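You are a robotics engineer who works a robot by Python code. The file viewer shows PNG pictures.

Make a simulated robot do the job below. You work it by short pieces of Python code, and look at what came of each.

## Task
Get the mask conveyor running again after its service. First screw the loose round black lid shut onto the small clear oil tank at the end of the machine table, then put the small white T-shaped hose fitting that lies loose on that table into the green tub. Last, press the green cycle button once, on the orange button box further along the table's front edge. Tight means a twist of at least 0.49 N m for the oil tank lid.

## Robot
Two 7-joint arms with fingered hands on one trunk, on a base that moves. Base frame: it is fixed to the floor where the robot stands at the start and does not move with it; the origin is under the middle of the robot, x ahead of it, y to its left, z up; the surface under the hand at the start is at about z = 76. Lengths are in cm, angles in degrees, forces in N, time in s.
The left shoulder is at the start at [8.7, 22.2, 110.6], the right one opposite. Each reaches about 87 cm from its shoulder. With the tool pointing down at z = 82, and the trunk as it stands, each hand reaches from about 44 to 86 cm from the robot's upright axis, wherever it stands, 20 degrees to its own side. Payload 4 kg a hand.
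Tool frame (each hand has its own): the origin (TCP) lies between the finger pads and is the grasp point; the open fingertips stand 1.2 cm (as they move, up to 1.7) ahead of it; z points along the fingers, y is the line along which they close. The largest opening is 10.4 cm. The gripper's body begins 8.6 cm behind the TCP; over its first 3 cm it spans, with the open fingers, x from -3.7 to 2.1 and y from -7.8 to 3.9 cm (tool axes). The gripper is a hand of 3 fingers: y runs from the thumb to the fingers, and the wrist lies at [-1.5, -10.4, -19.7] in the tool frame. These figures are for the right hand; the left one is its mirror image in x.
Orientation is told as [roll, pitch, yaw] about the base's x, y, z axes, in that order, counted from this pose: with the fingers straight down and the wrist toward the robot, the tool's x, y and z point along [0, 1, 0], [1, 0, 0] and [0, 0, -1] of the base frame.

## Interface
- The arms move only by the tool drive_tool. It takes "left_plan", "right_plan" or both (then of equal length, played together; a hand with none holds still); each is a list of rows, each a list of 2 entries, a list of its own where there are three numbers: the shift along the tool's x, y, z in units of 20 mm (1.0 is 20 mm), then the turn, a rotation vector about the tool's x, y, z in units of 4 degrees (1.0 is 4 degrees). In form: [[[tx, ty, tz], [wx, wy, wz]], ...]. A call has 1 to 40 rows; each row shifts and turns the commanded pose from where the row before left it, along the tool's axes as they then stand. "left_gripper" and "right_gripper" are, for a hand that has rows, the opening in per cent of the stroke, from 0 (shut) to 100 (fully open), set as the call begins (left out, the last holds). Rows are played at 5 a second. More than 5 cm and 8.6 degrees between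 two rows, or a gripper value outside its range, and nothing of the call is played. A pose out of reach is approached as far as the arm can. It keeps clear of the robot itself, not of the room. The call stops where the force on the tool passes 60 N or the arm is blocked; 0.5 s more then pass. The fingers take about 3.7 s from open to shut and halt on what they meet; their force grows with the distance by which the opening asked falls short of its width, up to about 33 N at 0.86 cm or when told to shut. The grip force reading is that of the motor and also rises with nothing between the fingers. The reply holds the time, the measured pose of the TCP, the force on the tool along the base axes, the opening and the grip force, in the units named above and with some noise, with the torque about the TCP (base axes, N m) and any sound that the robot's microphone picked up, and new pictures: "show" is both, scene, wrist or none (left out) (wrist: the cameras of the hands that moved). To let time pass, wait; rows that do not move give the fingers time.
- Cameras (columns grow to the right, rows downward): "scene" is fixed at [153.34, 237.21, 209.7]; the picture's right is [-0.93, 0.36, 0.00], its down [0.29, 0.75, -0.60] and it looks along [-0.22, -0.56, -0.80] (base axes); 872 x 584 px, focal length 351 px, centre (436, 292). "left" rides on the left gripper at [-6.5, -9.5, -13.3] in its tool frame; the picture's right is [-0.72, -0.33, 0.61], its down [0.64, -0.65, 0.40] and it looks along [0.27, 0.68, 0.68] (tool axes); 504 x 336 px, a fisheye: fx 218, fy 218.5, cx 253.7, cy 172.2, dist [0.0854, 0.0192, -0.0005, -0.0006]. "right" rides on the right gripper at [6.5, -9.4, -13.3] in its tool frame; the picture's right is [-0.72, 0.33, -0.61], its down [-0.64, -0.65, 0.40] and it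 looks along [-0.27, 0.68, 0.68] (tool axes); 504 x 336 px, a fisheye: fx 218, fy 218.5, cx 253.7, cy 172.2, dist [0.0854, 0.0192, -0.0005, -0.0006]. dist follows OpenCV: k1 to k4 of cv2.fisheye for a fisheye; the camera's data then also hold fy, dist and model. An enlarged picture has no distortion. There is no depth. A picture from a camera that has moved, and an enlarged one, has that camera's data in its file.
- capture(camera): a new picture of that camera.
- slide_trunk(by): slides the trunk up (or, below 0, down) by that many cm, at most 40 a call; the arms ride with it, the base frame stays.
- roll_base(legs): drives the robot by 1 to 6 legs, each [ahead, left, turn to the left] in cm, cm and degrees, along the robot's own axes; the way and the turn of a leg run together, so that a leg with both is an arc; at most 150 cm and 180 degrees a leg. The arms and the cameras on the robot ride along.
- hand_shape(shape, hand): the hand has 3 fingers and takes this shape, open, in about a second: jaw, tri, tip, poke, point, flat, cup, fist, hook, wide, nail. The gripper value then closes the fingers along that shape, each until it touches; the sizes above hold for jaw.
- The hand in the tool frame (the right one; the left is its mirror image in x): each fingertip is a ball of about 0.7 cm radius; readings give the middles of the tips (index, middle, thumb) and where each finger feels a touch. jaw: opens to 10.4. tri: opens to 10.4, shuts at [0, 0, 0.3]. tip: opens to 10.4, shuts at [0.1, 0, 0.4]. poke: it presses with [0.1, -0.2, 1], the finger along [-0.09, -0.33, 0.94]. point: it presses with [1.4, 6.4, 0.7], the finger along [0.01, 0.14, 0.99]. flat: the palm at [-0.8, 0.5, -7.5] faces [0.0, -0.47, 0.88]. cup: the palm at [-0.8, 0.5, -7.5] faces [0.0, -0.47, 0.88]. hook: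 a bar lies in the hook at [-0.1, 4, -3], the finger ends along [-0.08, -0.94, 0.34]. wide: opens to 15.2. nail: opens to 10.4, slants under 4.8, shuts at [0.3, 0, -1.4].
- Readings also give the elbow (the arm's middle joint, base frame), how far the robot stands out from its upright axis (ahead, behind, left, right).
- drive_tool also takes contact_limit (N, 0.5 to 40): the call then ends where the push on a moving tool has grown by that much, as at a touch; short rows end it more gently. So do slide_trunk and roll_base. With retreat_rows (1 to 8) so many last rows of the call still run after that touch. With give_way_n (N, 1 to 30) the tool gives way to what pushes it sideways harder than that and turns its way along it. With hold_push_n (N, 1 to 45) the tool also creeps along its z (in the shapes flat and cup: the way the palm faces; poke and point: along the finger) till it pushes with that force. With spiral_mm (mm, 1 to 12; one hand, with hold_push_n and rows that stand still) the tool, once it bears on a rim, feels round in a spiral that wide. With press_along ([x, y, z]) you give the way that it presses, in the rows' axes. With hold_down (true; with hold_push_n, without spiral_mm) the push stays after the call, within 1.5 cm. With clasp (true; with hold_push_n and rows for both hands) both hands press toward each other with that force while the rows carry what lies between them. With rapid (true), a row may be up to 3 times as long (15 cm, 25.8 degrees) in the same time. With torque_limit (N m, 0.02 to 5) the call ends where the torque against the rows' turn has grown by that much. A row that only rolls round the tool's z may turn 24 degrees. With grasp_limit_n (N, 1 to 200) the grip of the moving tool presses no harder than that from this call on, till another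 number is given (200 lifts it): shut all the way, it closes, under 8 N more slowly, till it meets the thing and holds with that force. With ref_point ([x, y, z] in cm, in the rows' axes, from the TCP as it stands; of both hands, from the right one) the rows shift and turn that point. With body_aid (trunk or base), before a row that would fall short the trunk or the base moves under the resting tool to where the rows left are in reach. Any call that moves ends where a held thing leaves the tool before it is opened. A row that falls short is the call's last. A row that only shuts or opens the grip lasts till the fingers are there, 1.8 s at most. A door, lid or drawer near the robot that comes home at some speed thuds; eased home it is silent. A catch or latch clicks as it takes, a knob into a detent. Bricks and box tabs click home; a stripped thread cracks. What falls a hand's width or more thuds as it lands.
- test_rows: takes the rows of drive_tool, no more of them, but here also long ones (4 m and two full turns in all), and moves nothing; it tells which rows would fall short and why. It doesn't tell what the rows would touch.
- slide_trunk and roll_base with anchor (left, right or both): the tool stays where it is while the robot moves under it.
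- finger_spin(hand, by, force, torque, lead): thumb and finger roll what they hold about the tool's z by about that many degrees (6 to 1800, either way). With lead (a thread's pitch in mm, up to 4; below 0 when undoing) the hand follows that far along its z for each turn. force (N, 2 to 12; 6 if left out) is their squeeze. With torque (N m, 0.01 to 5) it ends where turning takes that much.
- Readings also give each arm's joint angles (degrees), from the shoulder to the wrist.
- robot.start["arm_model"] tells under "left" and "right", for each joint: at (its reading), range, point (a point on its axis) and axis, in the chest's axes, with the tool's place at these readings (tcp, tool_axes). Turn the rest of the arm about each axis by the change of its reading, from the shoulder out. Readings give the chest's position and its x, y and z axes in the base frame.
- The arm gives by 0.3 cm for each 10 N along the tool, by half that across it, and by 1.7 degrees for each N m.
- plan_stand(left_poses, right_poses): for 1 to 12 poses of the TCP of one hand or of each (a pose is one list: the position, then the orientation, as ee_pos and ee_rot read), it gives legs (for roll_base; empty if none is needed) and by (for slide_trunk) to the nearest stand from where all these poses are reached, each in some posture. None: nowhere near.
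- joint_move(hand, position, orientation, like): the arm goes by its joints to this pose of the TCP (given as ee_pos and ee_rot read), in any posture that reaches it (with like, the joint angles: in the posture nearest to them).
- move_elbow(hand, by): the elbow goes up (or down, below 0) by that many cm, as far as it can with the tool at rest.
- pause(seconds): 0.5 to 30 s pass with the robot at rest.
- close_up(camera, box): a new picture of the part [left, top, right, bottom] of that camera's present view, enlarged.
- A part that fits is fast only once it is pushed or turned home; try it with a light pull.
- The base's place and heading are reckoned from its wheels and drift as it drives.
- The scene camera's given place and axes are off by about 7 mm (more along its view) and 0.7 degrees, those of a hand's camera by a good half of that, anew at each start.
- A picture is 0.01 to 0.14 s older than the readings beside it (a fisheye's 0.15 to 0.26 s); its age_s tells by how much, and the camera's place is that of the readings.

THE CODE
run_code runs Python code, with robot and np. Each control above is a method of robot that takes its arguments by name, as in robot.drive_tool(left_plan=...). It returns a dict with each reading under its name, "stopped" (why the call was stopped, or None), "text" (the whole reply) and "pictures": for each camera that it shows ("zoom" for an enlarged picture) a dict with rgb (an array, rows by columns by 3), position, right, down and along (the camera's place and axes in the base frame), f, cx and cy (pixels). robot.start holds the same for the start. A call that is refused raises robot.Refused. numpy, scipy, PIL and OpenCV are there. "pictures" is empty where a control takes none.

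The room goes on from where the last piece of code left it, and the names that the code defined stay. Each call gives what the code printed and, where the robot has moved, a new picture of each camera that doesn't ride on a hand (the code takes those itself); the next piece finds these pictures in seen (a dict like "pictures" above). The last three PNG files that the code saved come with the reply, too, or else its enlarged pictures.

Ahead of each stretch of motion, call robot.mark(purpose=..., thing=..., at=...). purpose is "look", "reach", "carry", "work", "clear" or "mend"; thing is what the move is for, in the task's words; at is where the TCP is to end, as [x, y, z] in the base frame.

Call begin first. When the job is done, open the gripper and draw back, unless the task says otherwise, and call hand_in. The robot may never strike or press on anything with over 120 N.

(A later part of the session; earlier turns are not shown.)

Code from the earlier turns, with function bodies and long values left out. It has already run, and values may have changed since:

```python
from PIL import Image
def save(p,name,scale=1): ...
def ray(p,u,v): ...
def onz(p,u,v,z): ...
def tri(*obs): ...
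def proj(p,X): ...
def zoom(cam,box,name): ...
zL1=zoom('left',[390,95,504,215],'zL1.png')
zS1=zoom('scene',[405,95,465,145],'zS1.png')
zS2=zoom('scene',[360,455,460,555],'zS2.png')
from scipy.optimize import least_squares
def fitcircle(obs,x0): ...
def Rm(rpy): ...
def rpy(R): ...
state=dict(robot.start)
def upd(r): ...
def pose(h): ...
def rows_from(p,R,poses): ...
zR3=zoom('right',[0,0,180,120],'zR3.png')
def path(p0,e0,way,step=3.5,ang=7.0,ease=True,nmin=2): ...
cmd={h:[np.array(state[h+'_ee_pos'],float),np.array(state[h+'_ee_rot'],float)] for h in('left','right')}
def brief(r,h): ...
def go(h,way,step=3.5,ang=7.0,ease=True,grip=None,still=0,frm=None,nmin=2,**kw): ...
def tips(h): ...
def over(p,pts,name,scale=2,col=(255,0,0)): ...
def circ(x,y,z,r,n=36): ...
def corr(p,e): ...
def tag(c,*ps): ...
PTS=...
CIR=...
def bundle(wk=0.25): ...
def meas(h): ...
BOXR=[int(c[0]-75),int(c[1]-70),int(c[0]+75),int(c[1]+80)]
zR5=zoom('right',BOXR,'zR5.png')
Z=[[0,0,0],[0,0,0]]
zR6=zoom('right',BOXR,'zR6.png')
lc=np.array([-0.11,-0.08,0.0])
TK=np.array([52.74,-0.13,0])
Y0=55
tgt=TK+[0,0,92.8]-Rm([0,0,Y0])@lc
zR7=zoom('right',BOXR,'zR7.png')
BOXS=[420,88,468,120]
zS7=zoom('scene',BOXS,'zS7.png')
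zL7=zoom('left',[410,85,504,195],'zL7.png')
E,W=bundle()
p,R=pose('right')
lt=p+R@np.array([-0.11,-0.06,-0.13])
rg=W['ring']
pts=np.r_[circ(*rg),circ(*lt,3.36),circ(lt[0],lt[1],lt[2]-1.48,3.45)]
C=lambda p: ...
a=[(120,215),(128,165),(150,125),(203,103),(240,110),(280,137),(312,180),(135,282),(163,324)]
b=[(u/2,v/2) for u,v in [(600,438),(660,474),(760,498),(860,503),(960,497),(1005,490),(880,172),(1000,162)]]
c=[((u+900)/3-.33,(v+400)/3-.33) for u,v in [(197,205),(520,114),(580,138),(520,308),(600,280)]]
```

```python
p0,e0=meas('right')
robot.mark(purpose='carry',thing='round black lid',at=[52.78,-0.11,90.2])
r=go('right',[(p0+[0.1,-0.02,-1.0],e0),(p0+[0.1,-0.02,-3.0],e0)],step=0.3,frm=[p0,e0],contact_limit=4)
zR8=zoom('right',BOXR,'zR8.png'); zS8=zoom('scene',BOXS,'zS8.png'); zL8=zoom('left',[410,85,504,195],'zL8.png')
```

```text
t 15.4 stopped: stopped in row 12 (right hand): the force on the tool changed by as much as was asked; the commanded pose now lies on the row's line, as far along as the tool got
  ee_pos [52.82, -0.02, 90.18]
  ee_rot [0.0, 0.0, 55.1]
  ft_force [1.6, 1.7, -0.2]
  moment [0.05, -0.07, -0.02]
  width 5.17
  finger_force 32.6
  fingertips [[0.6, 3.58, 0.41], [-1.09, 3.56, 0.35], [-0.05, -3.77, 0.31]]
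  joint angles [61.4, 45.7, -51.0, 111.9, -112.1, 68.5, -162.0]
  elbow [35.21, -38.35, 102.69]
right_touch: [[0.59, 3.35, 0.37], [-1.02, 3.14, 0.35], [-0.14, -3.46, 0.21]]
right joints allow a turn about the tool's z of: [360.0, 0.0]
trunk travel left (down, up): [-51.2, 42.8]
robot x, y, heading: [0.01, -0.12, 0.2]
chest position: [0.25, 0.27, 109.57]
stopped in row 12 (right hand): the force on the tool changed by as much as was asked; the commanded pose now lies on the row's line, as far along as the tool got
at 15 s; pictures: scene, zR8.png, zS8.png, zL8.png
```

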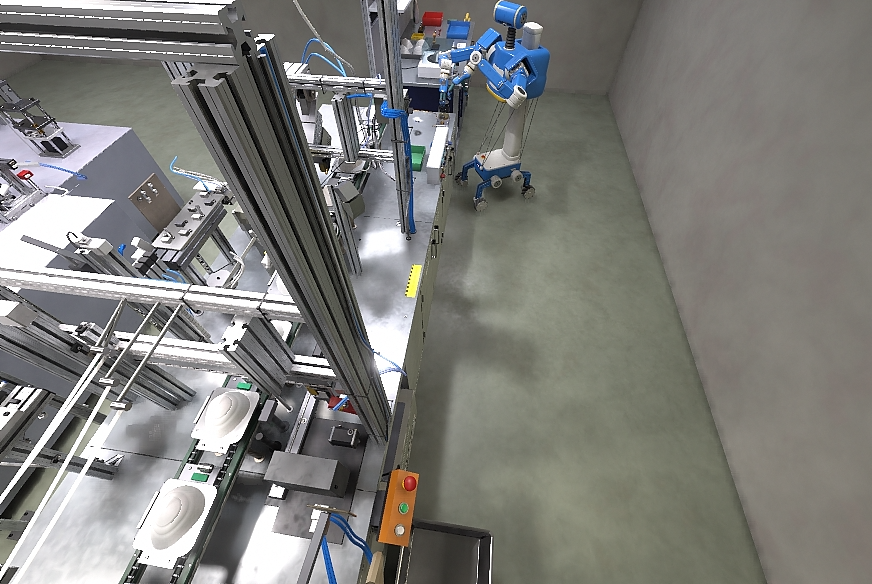

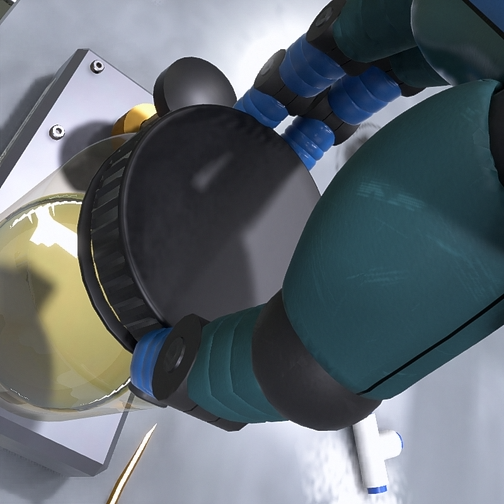

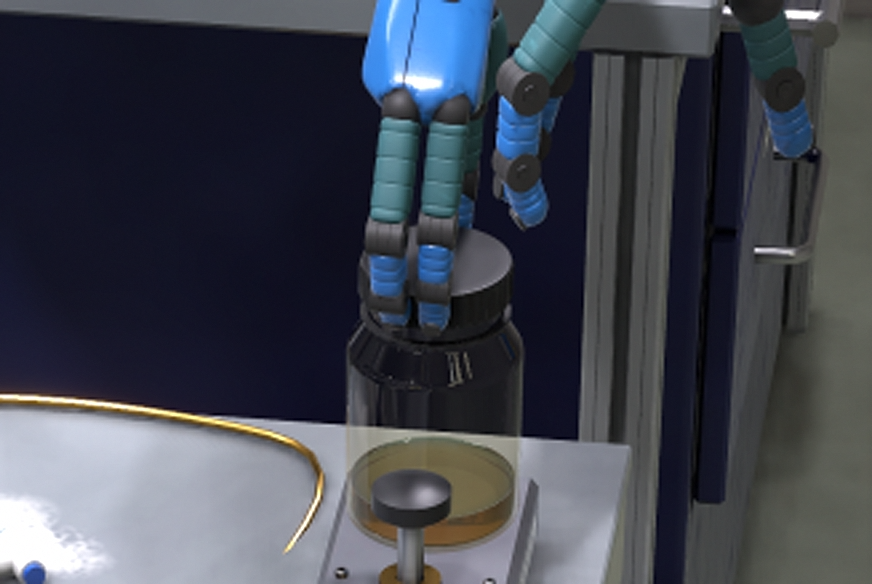

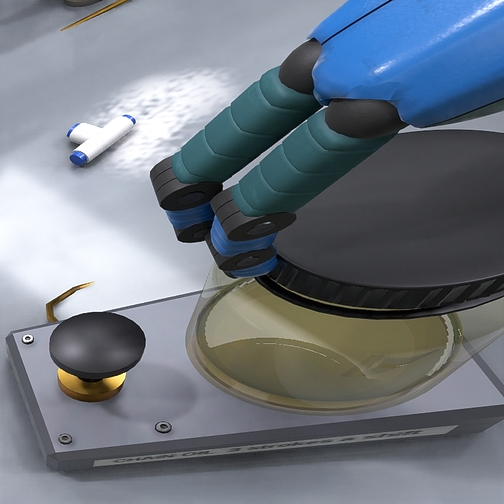

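```python
robot.mark(purpose='work',thing='round black lid',at=[52.8,-0.05,89.8])
def turn(angs,tl,push=4,**kw):
    rows=[[[0,0,0],[0,0,a/4]] for a in angs]
    t=robot.test_rows(right_plan=rows); print(t['text'][:300])
    if 'every row' not in t['text']: return None
    a=dict(right_plan=rows,torque_limit=tl,ref_point=[-0.07,-0.06,0.0])
    if push: a['hold_push_n']=push
    r=upd(robot.drive_tool(**a,**kw)); brief(r,'right'); return r
r=turn([2,4,6]+[7]*28,0.25)
zR9=zoom('right',BOXR,'zR9.png'); zS9=zoom('scene',BOXS,'zS9.png'); zS9b=zoom('scene',[390,10,560,140],'zS9b.png')
```

```text
every row is in reach
right fingertips at the last pose, as now bent (base frame): [[49.8, -2.2, 89.8], [49.1, -0.7, 89.8], [56.1, 1.8, 89.9]]
t 22.1 stopped: None
  ee_pos [52.65, -0.22, 89.95]
  ee_rot [0.4, 0.2, -152.8]
  ft_force [1.9, 3.7, 4.9]
  moment [-0.03, 0.12, 0.04]
  width 5.16
  finger_force 32.9
  fingertips [[0.6, 3.58, 0.41], [-1.03, 3.53, 0.42], [0.09, -3.89, 0.31]]
  joint angles [94.3, 19.0, -85.2, 58.5, -61.0, 113.9, 32.4]
  elbow [41.07, -19.3, 113.75]
right_touch: [[0.64, 3.22, 0.38], [-0.83, 3.08, 0.4], [0.17, -3.39, 0.24]]
right joints allow a turn about the tool's z of: [160.0, -210.0]
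trunk travel left (down, up): [-51.2, 42.8]
robot x, y, heading: [0.01, -0.12, 0.2]
chest position: [0.29, 0.35, 109.66]
at 22 s; pictures: scene, zR9.png, zS9.png, zS9b.png
```

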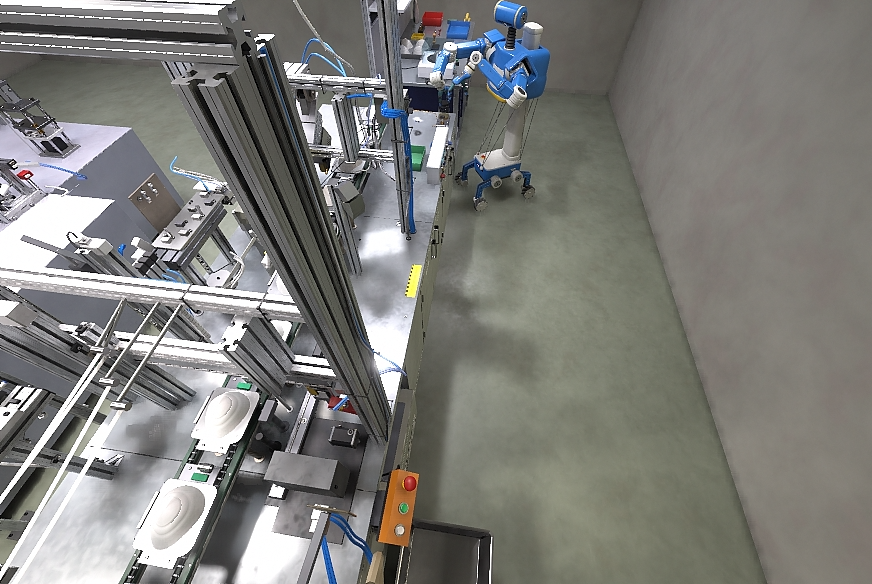

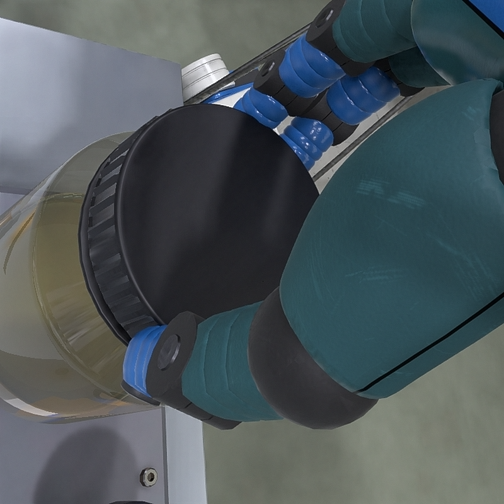

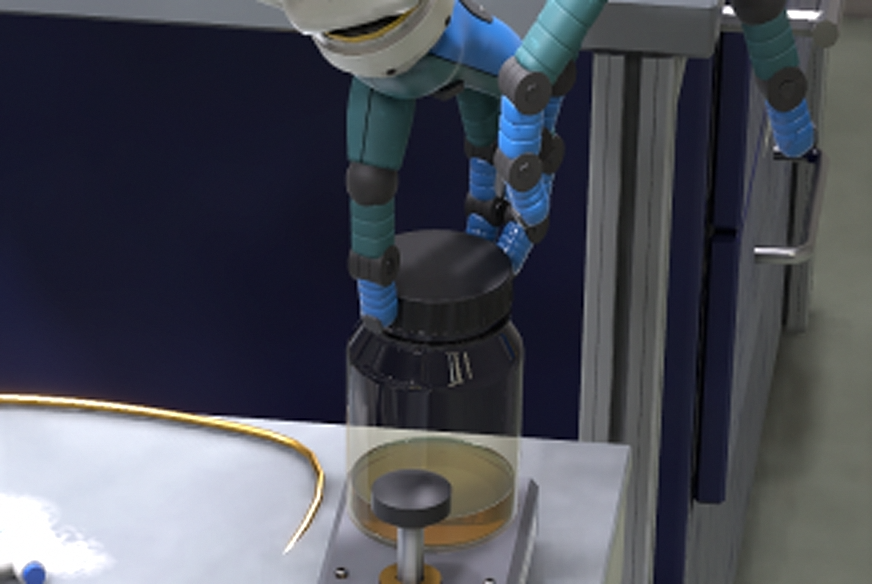

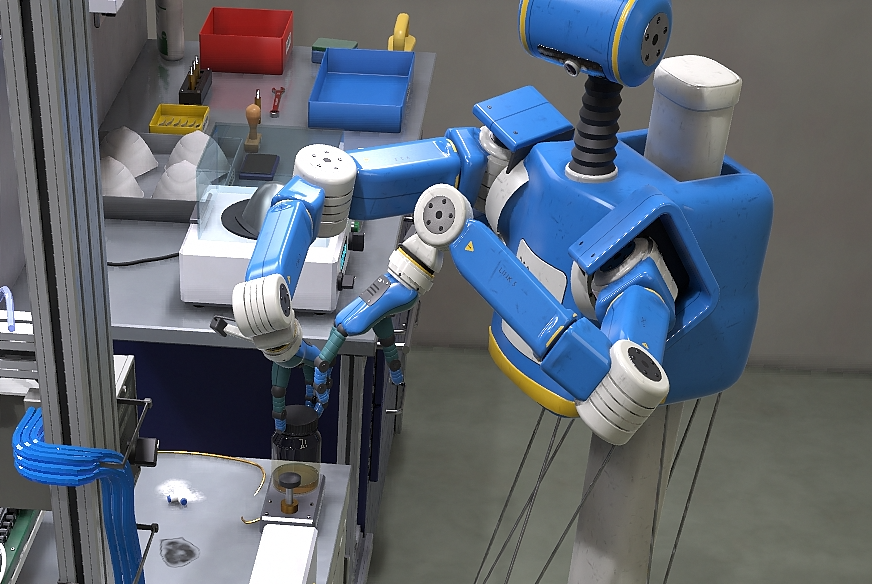

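```python
r=turn([2]+[4]*38,0.3)
zR10=zoom('right',BOXR,'zR10.png'); zS10=zoom('scene',BOXS,'zS10.png')
```

```text
every row is in reach
right fingertips at the last pose, as now bent (base frame): [[54.4, 3.0, 89.3], [55.7, 1.9, 89.3], [50.3, -3.3, 89.4]]
t 25.4 stopped: stopped in row 14 (right hand): the torque grew by the amount asked; the commanded pose is now the measured one
  ee_pos [52.64, -0.21, 89.93]
  ee_rot [0.4, 0.1, 160.6]
  ft_force [0.8, 2.5, 0.6]
  moment [0.02, 0.08, 0.32]
  width 5.11
  finger_force 32.9
  fingertips [[0.6, 3.58, 0.41], [-1.01, 3.65, 0.37], [-0.05, -3.92, 0.32]]
  joint angles [89.3, 29.6, -81.2, 65.0, -48.9, 96.1, 71.8]
  elbow [40.61, -25.63, 112.97]
right_touch: [[0.56, 3.2, 0.42], [-0.84, 3.22, 0.37], [0.0, -3.42, 0.27]]
right joints allow a turn about the tool's z of: [90.0, -260.0]
trunk travel left (down, up): [-51.3, 42.7]
robot x, y, heading: [0.01, -0.11, 0.2]
chest position: [0.3, 0.31, 109.66]
stopped in row 14 (right hand): the torque grew by the amount asked; the commanded pose is now the measured one
at 25 s; pictures: scene, zR10.png, zS10.png
```

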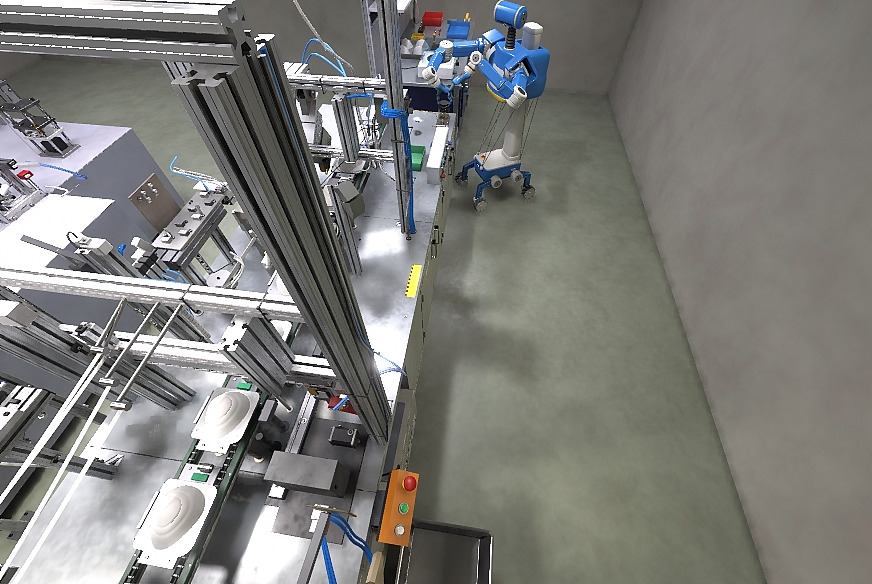

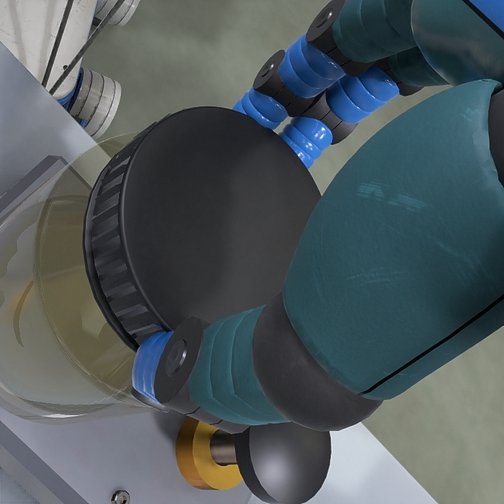

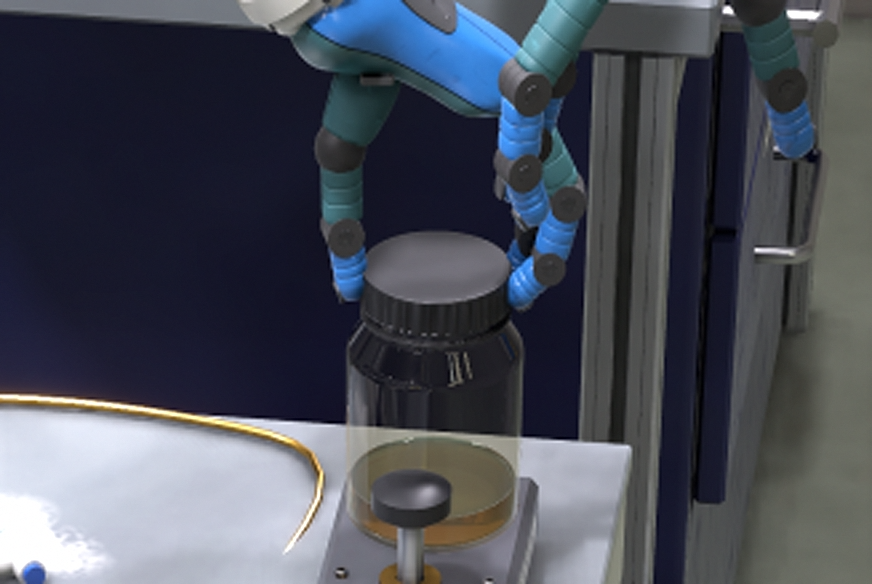

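```python
r=turn([1.0]*25,0.38,push=3)
zR11=zoom('right',BOXR,'zR11.png'); zS11=zoom('scene',BOXS,'zS11.png')
ms=[robot.capture(camera='right') for i in range(1)]
print(ms[0]['text'][:600])
```

```text
every row is in reach
right fingertips at the last pose, as now bent (base frame): [[49.7, 1.9, 89.4], [50.8, 3.0, 89.4], [55.5, -2.9, 89.5]]
t 28.8 stopped: stopped in row 7 (right hand): the torque grew by the amount asked; the commanded pose is now the measured one
  ee_pos [52.63, -0.18, 89.92]
  ee_rot [0.3, -0.2, 155.7]
  ft_force [2.3, 2.5, 1.1]
  moment [0.03, 0.03, 0.65]
  width 5.13
  finger_force 33.0
  fingertips [[0.53, 3.61, 0.44], [-1.1, 3.54, 0.37], [0.05, -3.93, 0.33]]
  joint angles [88.8, 31.3, -80.9, 67.1, -48.2, 93.0, 75.9]
  elbow [40.71, -26.88, 113.16]
right_touch: [[0.45, 3.15, 0.38], [-0.97, 3.06, 0.37], [0.08, -3.51, 0.34]]
right joints allow a turn about the tool's z of: [80.0, -270.0]
trunk travel left (down, up): [-51.3, 42.7]
robot x, y, heading: [0.01, -0.12, 0.2]
chest position: [0.34, 0.22, 109.7]
stopped in row 7 (right hand): the torque grew by the amount asked; the commanded pose is now the measured one
taken
at 29 s; pictures: scene, zR11.png, zS11.png
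```

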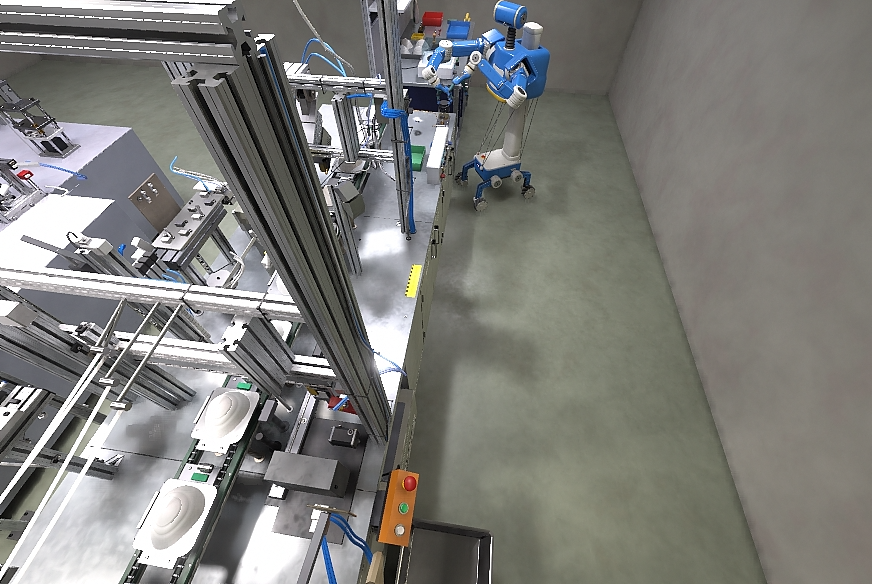

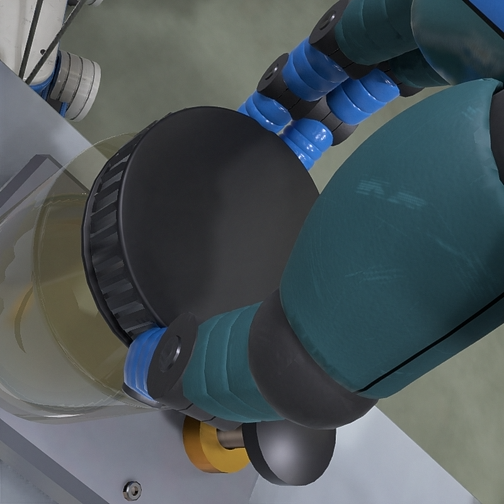

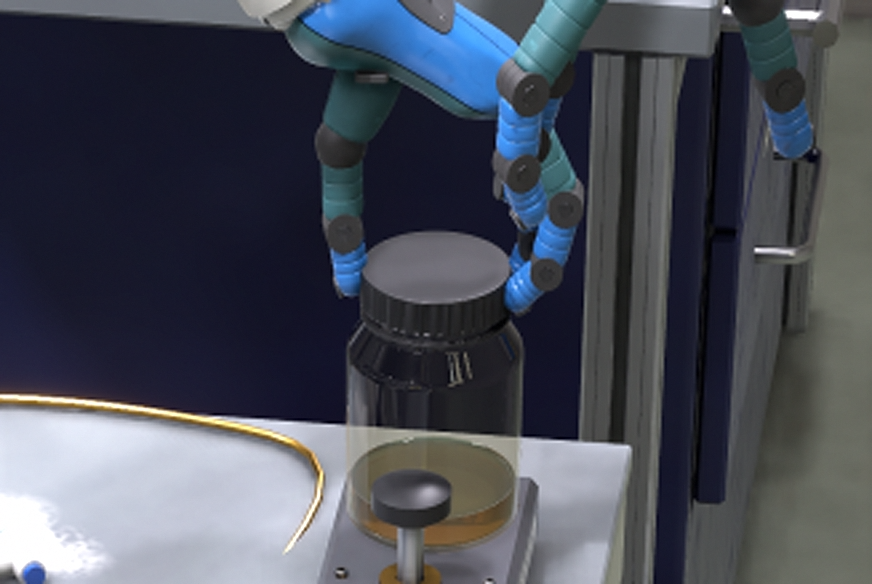

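```python
cmd['right']=[np.array(state['right_ee_pos'],float),np.array([0.3,-0.2,155.7-360])]
p0,e0=cmd['right']
p1=p0+[0,0,3.5]
F=np.array([70.9,-7.55,82.0])
way=[([55.5,-2,96],[0,0,-160]),([63,-6,95],[0,0,-75]),([69.8,-7.5,88],[0,0,-18]),(F,[0,0,-2])]
ps=[(p1,Rm(e0))]+path(p1,e0,way,3.0,8.0)
t=robot.test_rows(right_plan=rows_from(p0,Rm(e0),ps)); print(len(ps),t['text'])
if 'every row' in t['text']:
    robot.mark(purpose='clear',thing='round black lid',at=[float(a) for a in p1])
    r=upd(robot.drive_tool(right_plan=[Z]+[[[0,0,-d/2],[0,0,0]] for d in (0.7,1.3,1.5)],right_gripper=82)); brief(r,'right')
    if not r['stopped']:
        robot.mark(purpose='reach',thing='white T-shaped hose fitting',at=[70.9,-7.55,77.3])
        r=go('right',way,step=3.0,ang=8.0,grip=46,frm=meas('right'))
        R12=robot.capture(camera='right')['pictures']['right']; save(R12,'R12.png',2)
        zR12=zoom('right',[165,170,285,290],'zR12.png'); zS12=zoom('scene',[400,88,466,132],'zS12.png')
```

```text
29 every row is in reach
right fingertips at the last pose, as now bent (base frame): [[74.5, -7.5, 81.6], [74.3, -9.1, 81.6], [67.0, -7.5, 81.7]]
t 30.8 stopped: None
  ee_pos [52.75, -0.03, 93.36]
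  ee_rot [0.2, -0.1, 154.7]
  ft_force [0.7, 0.2, -0.9]
  moment [0.0, 0.04, 0.01]
  width 8.35
  finger_force 0.1
  fingertips [[0.59, 5.0, 0.44], [-1.08, 5.01, 0.44], [0.02, -5.17, 0.29]]
  joint angles [91.4, 32.3, -79.5, 67.1, -46.4, 95.0, 78.5]
  elbow [40.87, -26.8, 114.6]
right joints allow a turn about the tool's z of: [110.0, -260.0]
trunk travel left (down, up): [-51.3, 42.7]
robot x, y, heading: [0.01, -0.12, 0.2]
chest position: [0.43, 0.18, 109.62]
t 36.8 stopped: None
  ee_pos [70.76, -7.71, 81.99]
  ee_rot [-0.4, 0.0, -2.1]
  ft_force [0.3, 0.7, -0.4]
  moment [0.01, -0.04, 0.0]
  width 4.72
  finger_force 0.0
  fingertips [[0.64, 3.07, 0.42], [-1.09, 3.15, 0.46], [-0.04, -3.15, 0.41]]
  joint angles [99.9, 36.2, -115.7, 78.3, -109.6, 41.5, -97.4]
  elbow [39.96, -27.87, 118.31]
right joints allow a turn about the tool's z of: [80.0, -20.0]
trunk travel left (down, up): [-51.3, 42.7]
robot x, y, heading: [0.01, -0.12, 0.2]
chest position: [0.42, 0.06, 109.68]
at 37 s; pictures: scene, R12.png, zR12.png, zS12.png
```

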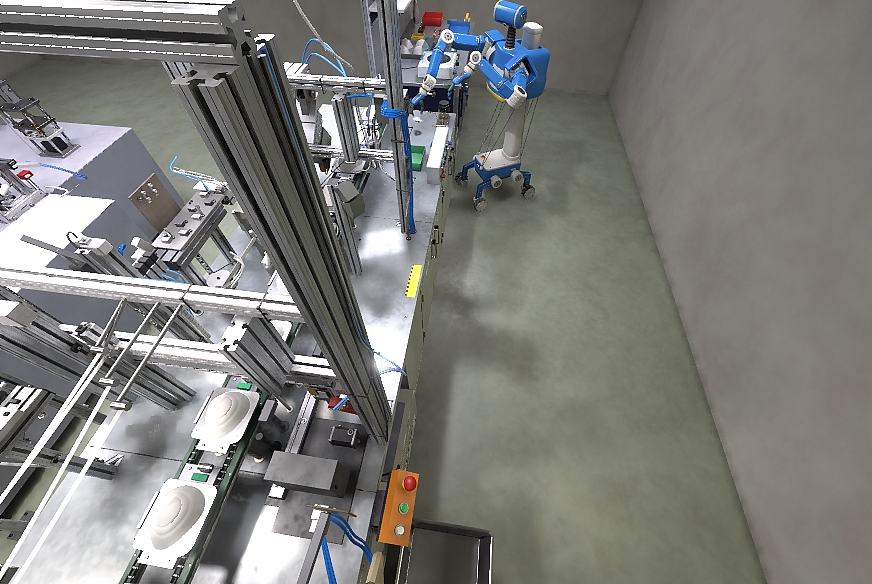

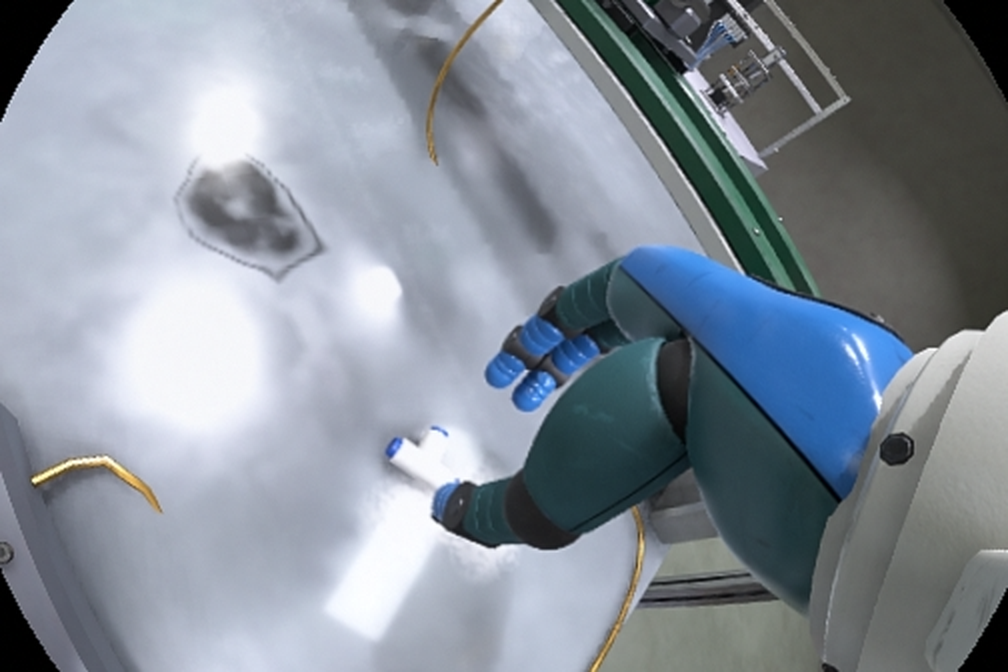

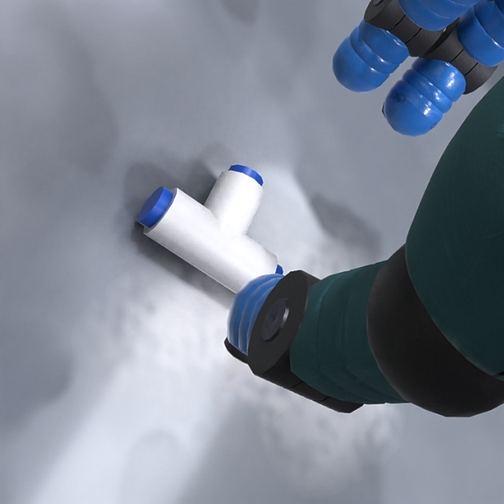

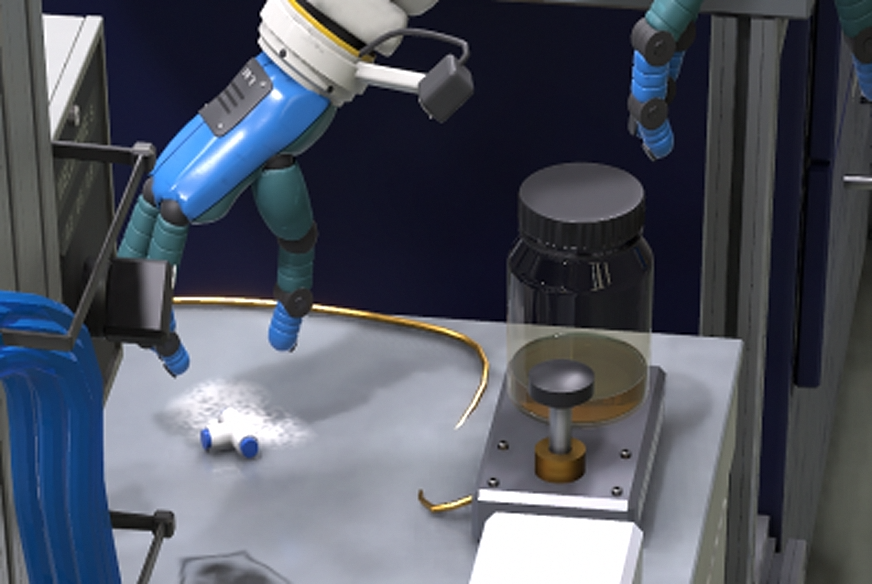

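```python
tag(0,R12,zR12,zR8)
for z in (76.7,76.8):
    print('A',onz(C(zR12),151,205,z),'stem end',onz(C(zR12),246,177,z),'junction',onz(C(zR12),213,246,z),'B side',onz(C(zR12),260,278,z))
print(tri((C(zR12),151,205),(C(zL1),130.5,118),(C(zS1),246,312)))
print('zR8 B',onz(C(zR8),378,490,76.75),'stem',onz(C(zR8),399,444,76.75))
print('hose',onz(C(R12),162/2,513/2,76.14),W['hose'])
```

```text
A [70.16 -5.73 76.7 ] stem end [72.28 -7.59 76.7 ] junction [70.19 -7.63 76.7 ] B side [70.19 -9.16 76.7 ]
A [70.12 -5.7  76.8 ] stem end [72.23 -7.56 76.8 ] junction [70.15 -7.6  76.8 ] B side [70.15 -9.12 76.8 ]
(array([70.19, -5.84, 76.89]), [0.18, 0.08, 0.15])
zR8 B [70.27 -9.63 76.75] stem [72.55 -7.91 76.75]
hose [62.44  0.67 76.14] [62.45  0.6  76.14]
at 37 s; pictures: none, as the robot has not moved
```

```python
robot.mark(purpose='reach',thing='white T-shaped hose fitting',at=[70.9,-7.47,77.3])
r=go('right',[([70.88,-7.48,79.5],[0,0,-0.5]),([70.88,-7.48,77.28],[0,0,-0.5])],step=1.0,frm=meas('right'),contact_limit=3)
zR13=zoom('right',[190,160,310,280],'zR13.png')
if abs(r['right_ee_pos'][2]-77.3)<0.3:
    r=upd(robot.drive_tool(right_plan=[Z]*2,right_gripper=0,grasp_limit_n=9)); brief(r,'right')
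    zR14=zoom('right',[190,160,310,280],'zR14.png'); zS14=zoom('scene',[430,130,560,230],'zS14.png')
```

```text
t 39.3 stopped: None
  ee_pos [70.98, -7.4, 77.33]
  ee_rot [0.3, -0.2, -0.7]
  ft_force [0.6, 0.3, -0.2]
  moment [0.0, 0.0, 0.01]
  width 4.72
  finger_force 0.1
  fingertips [[0.64, 3.07, 0.42], [-1.09, 3.15, 0.46], [-0.04, -3.15, 0.41]]
  joint angles [94.9, 33.0, -116.2, 74.2, -114.0, 37.8, -95.5]
  elbow [40.67, -27.15, 115.12]
right joints allow a turn about the tool's z of: [70.0, -20.0]
trunk travel left (down, up): [-51.3, 42.7]
robot x, y, heading: [0.01, -0.12, 0.2]
chest position: [0.41, 0.07, 109.68]
t 41.6 stopped: None
  ee_pos [70.97, -7.38, 77.38]
  ee_rot [0.3, -0.2, -0.7]
  ft_force [0.1, 0.3, 1.0]
  moment [0.0, -0.02, 0.0]
  width 1.58
  finger_force 6.5
  fingertips [[0.51, 1.1, 0.35], [-1.13, 1.79, 0.48], [0.07, -1.37, 0.3]]
  joint angles [94.9, 33.0, -116.2, 74.2, -114.0, 37.9, -95.4]
  elbow [40.67, -27.15, 115.12]
left_mean force: [0.02, -0.01, 0.17]
right_mean force: [0.06, -0.05, 0.1]
right_touch: [[0.67, 0.57, 0.58], [-0.98, 1.3, 0.4], [0.0, -0.9, 0.45]]
right joints allow a turn about the tool's z of: [70.0, -20.0]
trunk travel left (down, up): [-51.3, 42.7]
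robot x, y, heading: [0.01, -0.12, 0.2]
chest position: [0.4, 0.07, 109.68]
at 42 s; pictures: scene, zR13.png, zR14.png, zS14.png
```

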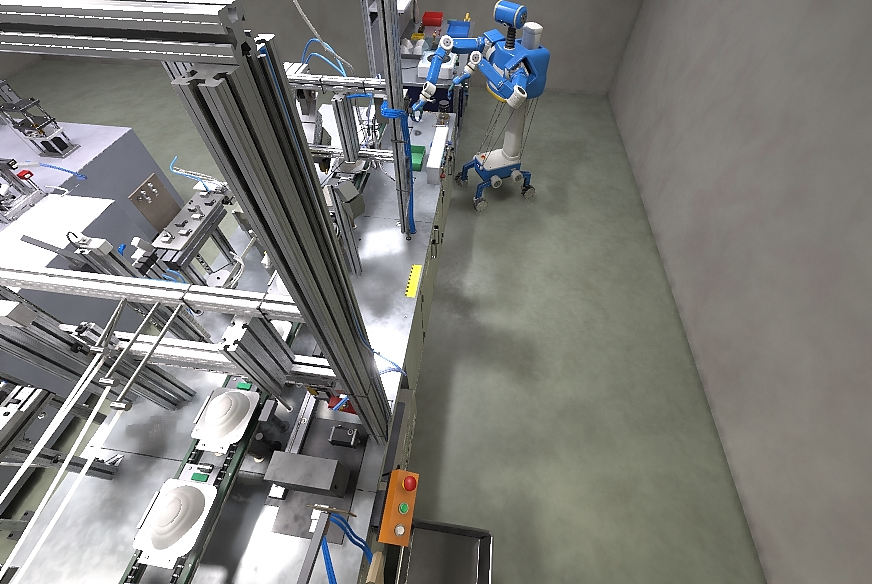

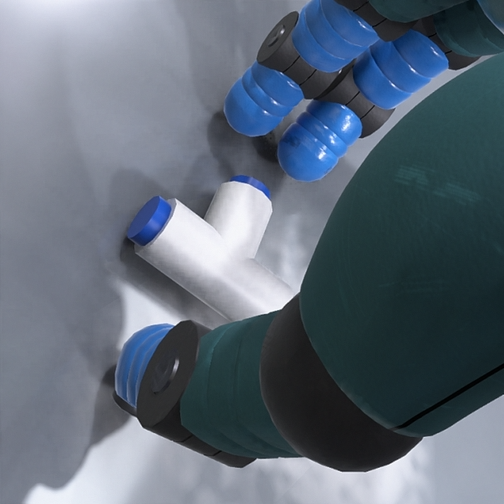

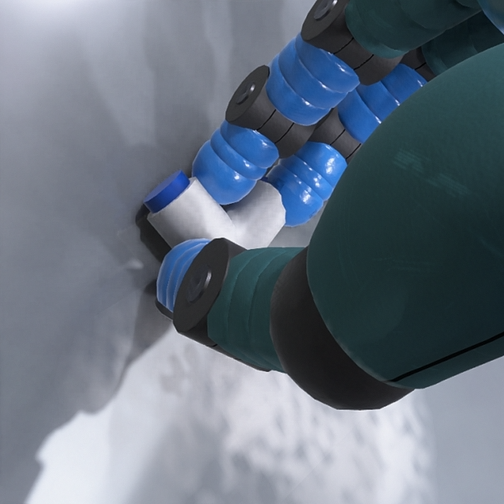

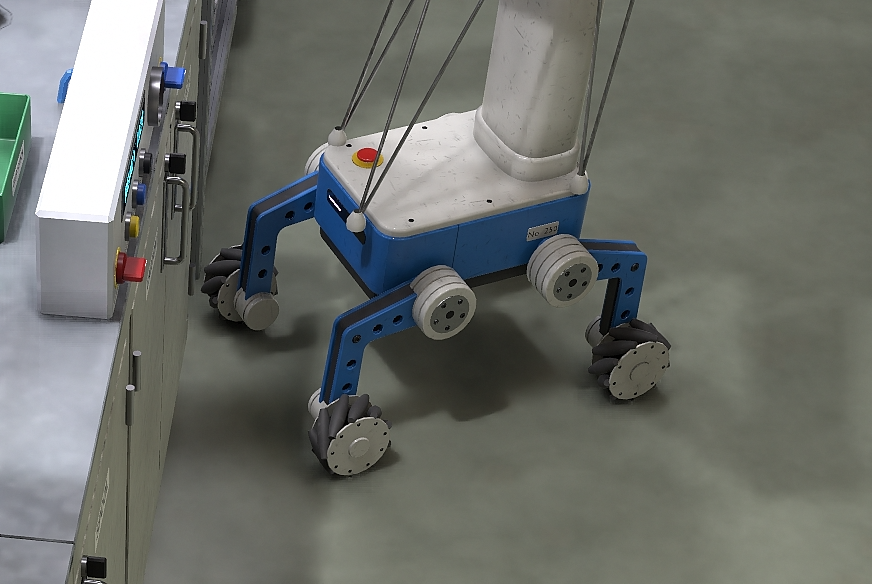

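```python
tag(2,zS14); S=dict(seen['scene']); tag(2,S)
O=np.array([39.17,-8.19]); 
e1=onz(C(zS14),72,560,76.1); e2=onz(C(zS2),275,55,76.1); e3=onz(C(zS2),180,495,76.1)
for e in(e1,e2,e3): print('edge',e,np.degrees(np.arctan2(e[1]-O[1],e[0]-O[0])))
U=np.array([0.5,0.866]);N=np.array([0.866,-0.5])
def un(P): d=np.array(P)[:2]-O; return np.round([d@U,d@N],1)
for n,(u,v,z) in dict(FL=(359,447,6.3),RL=(640,371,6.3),FRin=(238,297,6.3),FRfront=(202,285,6.3),cabbase=(170,440,0),cabbase2=(148,575,0),red=(145,268,82),blue=(184,76,82),handle=(188,185,62),boxfar=(36,213,88),boxfar2=(110,222,88)).items():
    P=onz(C(zS14),u,v,z); print(n,P,un(P))
for n,(u,v,z) in dict(wall1=(765,583,0),wall2=(610,97,0),post=(405,235,76),post2=(378,440,76),green=(403,508,80),green2=(403,508,90),bin1=(492,533,30),bin1b=(492,533,60),bin2=(412,521,30),bin2b=(412,521,60)).items():
    P=onz(C(S),u,v,z); print(n,P,un(P))
t4=onz(C(zR3),200,227,81.95); t5=onz(C(zR3),331,279,81.95); TUB=(W['tub1']+W['tub2']+t4+t5)/4
print('tub',TUB,un(TUB),[un(x) for x in (W['tub1'],W['tub2'],t4,t5)],'robot',un([0,0]),'convpost',un(W['post']),'box',un(W['box']))
zS15=zoom('scene',[300,330,560,584],'zS15.png'); zS16=zoom('scene',[300,130,560,380],'zS16.png')
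```

```text
edge [101.33 101.18  76.1 ] 60.38883183086223
edge [161.46 206.56  76.1 ] 60.341202683134426
edge [172.26 225.25  76.1 ] 60.31112052942189
FL [24.91 23.27  6.3 ] [ 20.1 -28.1]
RL [-23.82  23.37   6.3 ] [ -4.2 -70.3]
FRin [ 26.63 -17.39   6.3 ] [-14.2  -6.3]
FRfront [ 30.75 -22.5    6.3 ] [-16.6  -0.1]
cabbase [47.56  4.1   0.  ] [14.8  1.1]
cabbase2 [62.52 30.92  0.  ] [45.5  0.7]
red [80.66 69.31 82.  ] [87.9 -2.8]
blue [62.62 37.6  82.  ] [51.4 -2.6]
handle [57.75 29.25 62.  ] [41.7 -2.6]
boxfar [90.72 64.59 88.  ] [88.8  8.3]
boxfar2 [84.38 68.81 88.  ] [89.3  0.7]
wall1 [ 17.37 302.33   0.  ] [ 258.  -174.1]
wall2 [-223.84 -113.35    0.  ] [-222.6 -175.2]
post [117.76 102.15  76.  ] [134.8  12.9]
post2 [160.65 198.2   76.  ] [239.5   2. ]
green [158.79 221.94  80.  ] [259.1 -11.5]
green2 [158.36 223.09  90.  ] [259.9 -12.4]
bin1 [128.99 238.65  30.  ] [258.7 -45.6]
bin1b [133.03 238.36  60.  ] [260.4 -42. ]
bin2 [158.88 222.13  30.  ] [259.3 -11.5]
bin2b [157.93 224.6   60.  ] [261.  -13.5]
tub [91.6  39.72 81.95] [67.7 21.4] [array([57.7, 14. ]), array([58.1, 28.7]), array([77. , 14.2]), array([77.9, 28.9])] robot [-12.5 -38. ] convpost [65.8 42.3] box [44.   8.3]
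at 42 s; pictures: zS15.png, zS16.png
```

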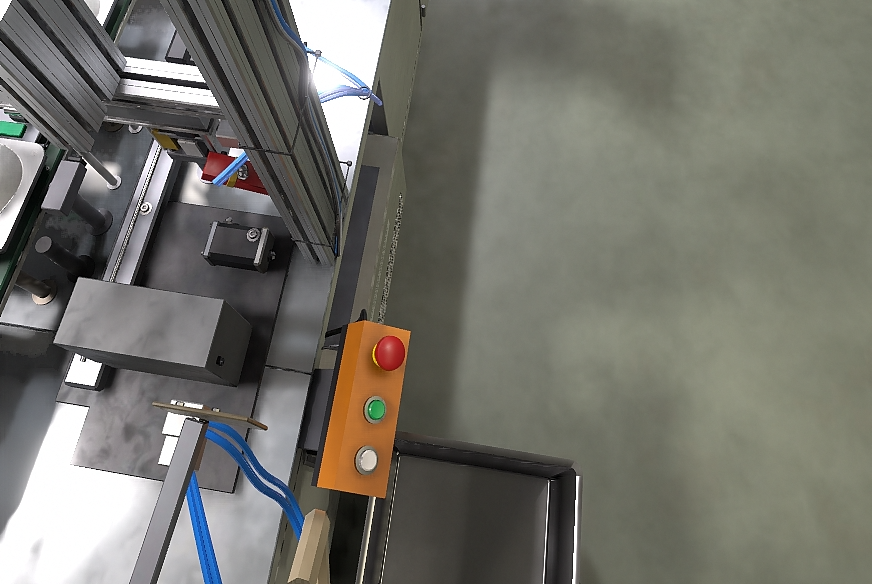

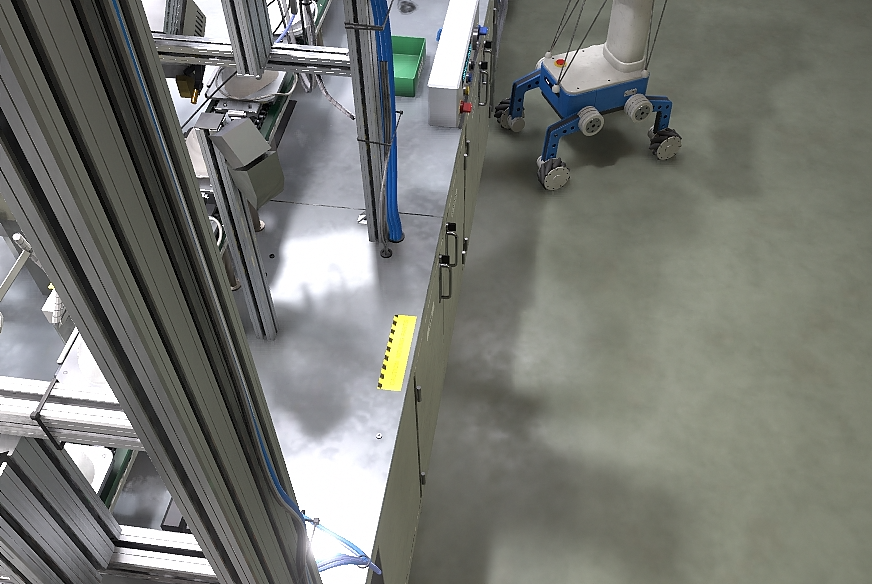

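```python
robot.mark(purpose='carry',thing='white T-shaped hose fitting',at=[92.2,39.4,78.2])
r=go('right',[([71.0,-7.4,81],[0,0,-0.7]),([73,-7.4,91],[0,0,-0.7])],step=1.6,frm=meas('right'))
zR17=zoom('right',[190,160,310,280],'zR17.png')
```

```text
t 42.8 stopped: stopped in row 4 (right hand): the held thing left the tool; the commanded pose is now the measured one
  ee_pos [71.01, -7.48, 81.55]
  ee_rot [-0.3, 0.0, -0.5]
  ft_force [-0.3, 0.0, 0.3]
  moment [-0.01, -0.02, -0.03]
  width 0.2
  finger_force 0.1
  fingertips [[0.6, 0.75, 0.44], [-1.11, 0.91, 0.36], [-0.04, -0.79, 0.3]]
  joint angles [99.5, 35.3, -115.9, 76.7, -108.5, 39.9, -99.7]
  elbow [40.19, -27.42, 117.81]
right joints allow a turn about the tool's z of: [70.0, -20.0]
trunk travel left (down, up): [-51.2, 42.8]
robot x, y, heading: [0.01, -0.12, 0.2]
chest position: [0.37, 0.05, 109.67]
stopped in row 4 (right hand): the held thing left the tool; the commanded pose is now the measured one
at 43 s; pictures: scene, zR17.png
```

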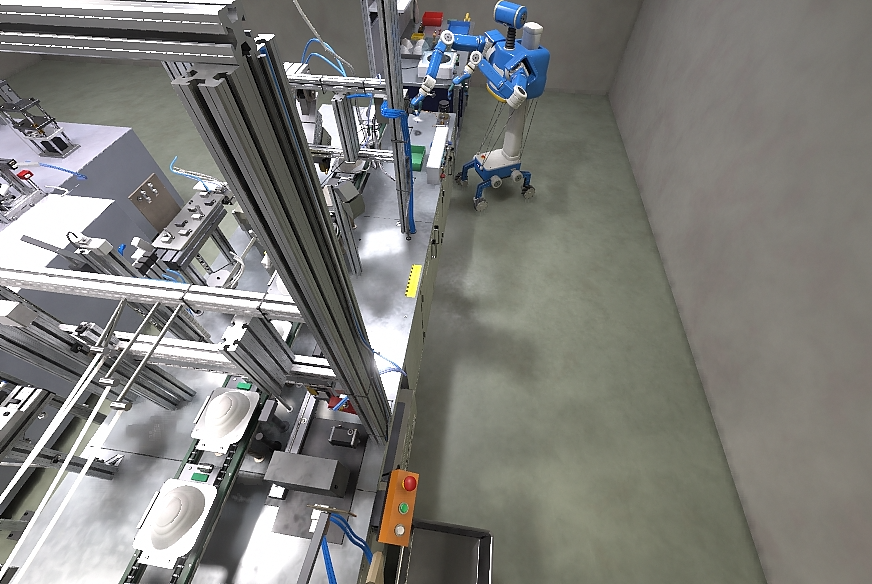

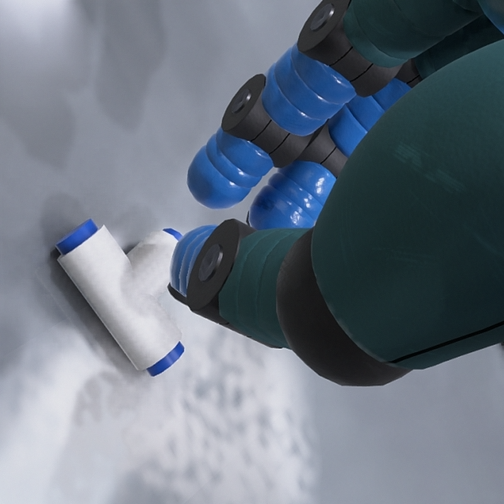

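```python
tag(0,zR17,zR13)
for z in (76.6,76.7):
    A=onz(C(zR17),74,235,z);B=onz(C(zR17),168,361,z);St=onz(C(zR17),181,250,z)
    print(A,B,(A+B)/2,St,np.linalg.norm(A-B),np.degrees(np.arctan2(*(A-B)[[1,0]]))-90)
    print('dia',np.linalg.norm(np.cross(onz(C(zR17),80,291,z)-ray(C(zR17),126,255)[0],ray(C(zR17),126,255)[1])))
print(tri((C(zR12),151,205),(C(zR13),144,218),(C(zL1),130.5,118),(C(zS1),246,312)))
zL17=zoom('left',[400,70,460,125],'zL17.png'); zS17=zoom('scene',[400,100,448,132],'zS17.png')
```

```text
[71.33 -5.91 76.6 ] [70.13 -9.57 76.6 ] [70.73 -7.74 76.6 ] [72.77 -8.62 76.6 ] 3.852326986031811 -18.061813453487872
dia 1.3265034990937699
[71.27 -5.88 76.7 ] [70.09 -9.53 76.7 ] [70.68 -7.7  76.7 ] [72.71 -8.58 76.7 ] 3.83151481340385 -18.06181345348773
dia 1.3193370721744524
(array([70.13, -5.8 , 76.83]), [0.11, 0.25, 0.13, 0.23])
at 43 s; pictures: zL17.png, zS17.png
```

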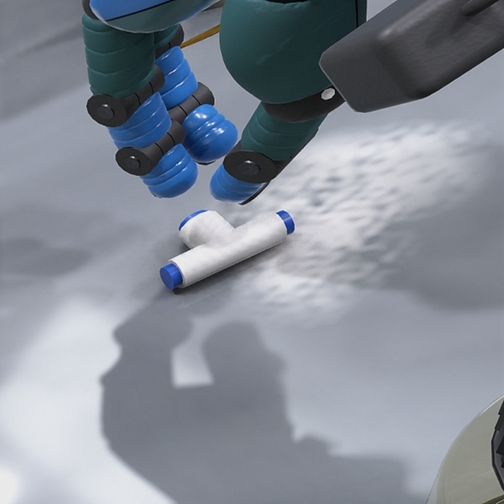

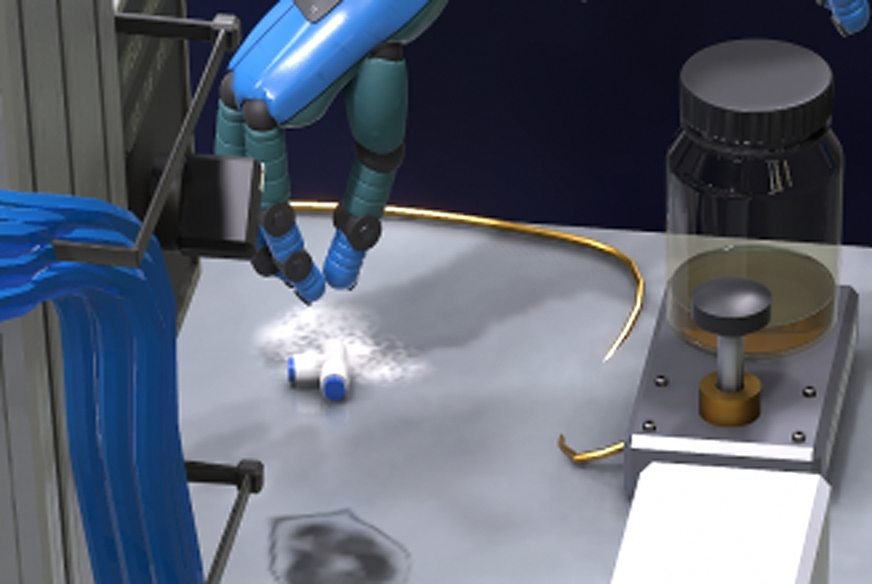

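```python
robot.mark(purpose='mend',thing='white T-shaped hose fitting',at=[70.17,-9.1,76.0])
r=upd(robot.hand_shape(shape='nail',hand='right')); brief(r,'right')
r=go('right',[([70.17,-9.1,78.8],[0,0,-27])],step=0.3,ang=2.2,grip=24,frm=meas('right'))
zR18=zoom('right',[190,150,320,280],'zR18.png'); zL18=zoom('left',[400,70,460,125],'zL18.png'); zS18=zoom('scene',[400,100,448,132],'zS18.png')
```

```text
t 43.7 stopped: None
  ee_pos [71.05, -7.46, 81.53]
  ee_rot [-0.3, 0.0, -0.6]
  ft_force [0.2, -0.7, -0.8]
  moment [0.01, 0.02, 0.0]
  width 9.49
  finger_force 0.1
  fingertips [[0.16, 5.47, 0.22], [-0.93, -0.57, -4.39], [0.0, -5.69, 0.24]]
  joint angles [99.5, 35.3, -115.9, 76.5, -108.4, 39.9, -99.7]
  elbow [40.19, -27.42, 117.81]
trunk travel left (down, up): [-51.2, 42.8]
robot x, y, heading: [0.01, -0.12, 0.2]
chest position: [0.39, 0.03, 109.67]
t 47.8 stopped: None
  ee_pos [70.26, -9.19, 78.63]
  ee_rot [0.3, 0.2, -26.7]
  ft_force [0.7, -0.2, -0.1]
  moment [-0.01, -0.03, 0.0]
  width 2.53
  finger_force 0.1
  fingertips [[0.2, 2.04, -1.39], [-0.83, -0.37, -4.67], [0.35, -1.95, -1.57]]
  joint angles [97.7, 29.8, -116.6, 73.4, -108.8, 55.0, -75.4]
  elbow [40.66, -24.97, 116.18]
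right joints allow a turn about the tool's z of: [50.0, -50.0]
trunk travel left (down, up): [-51.2, 42.8]
robot x, y, heading: [0.01, -0.12, 0.2]
chest position: [0.4, 0.04, 109.67]
at 48 s; pictures: scene, zR18.png, zL18.png, zS18.png
```

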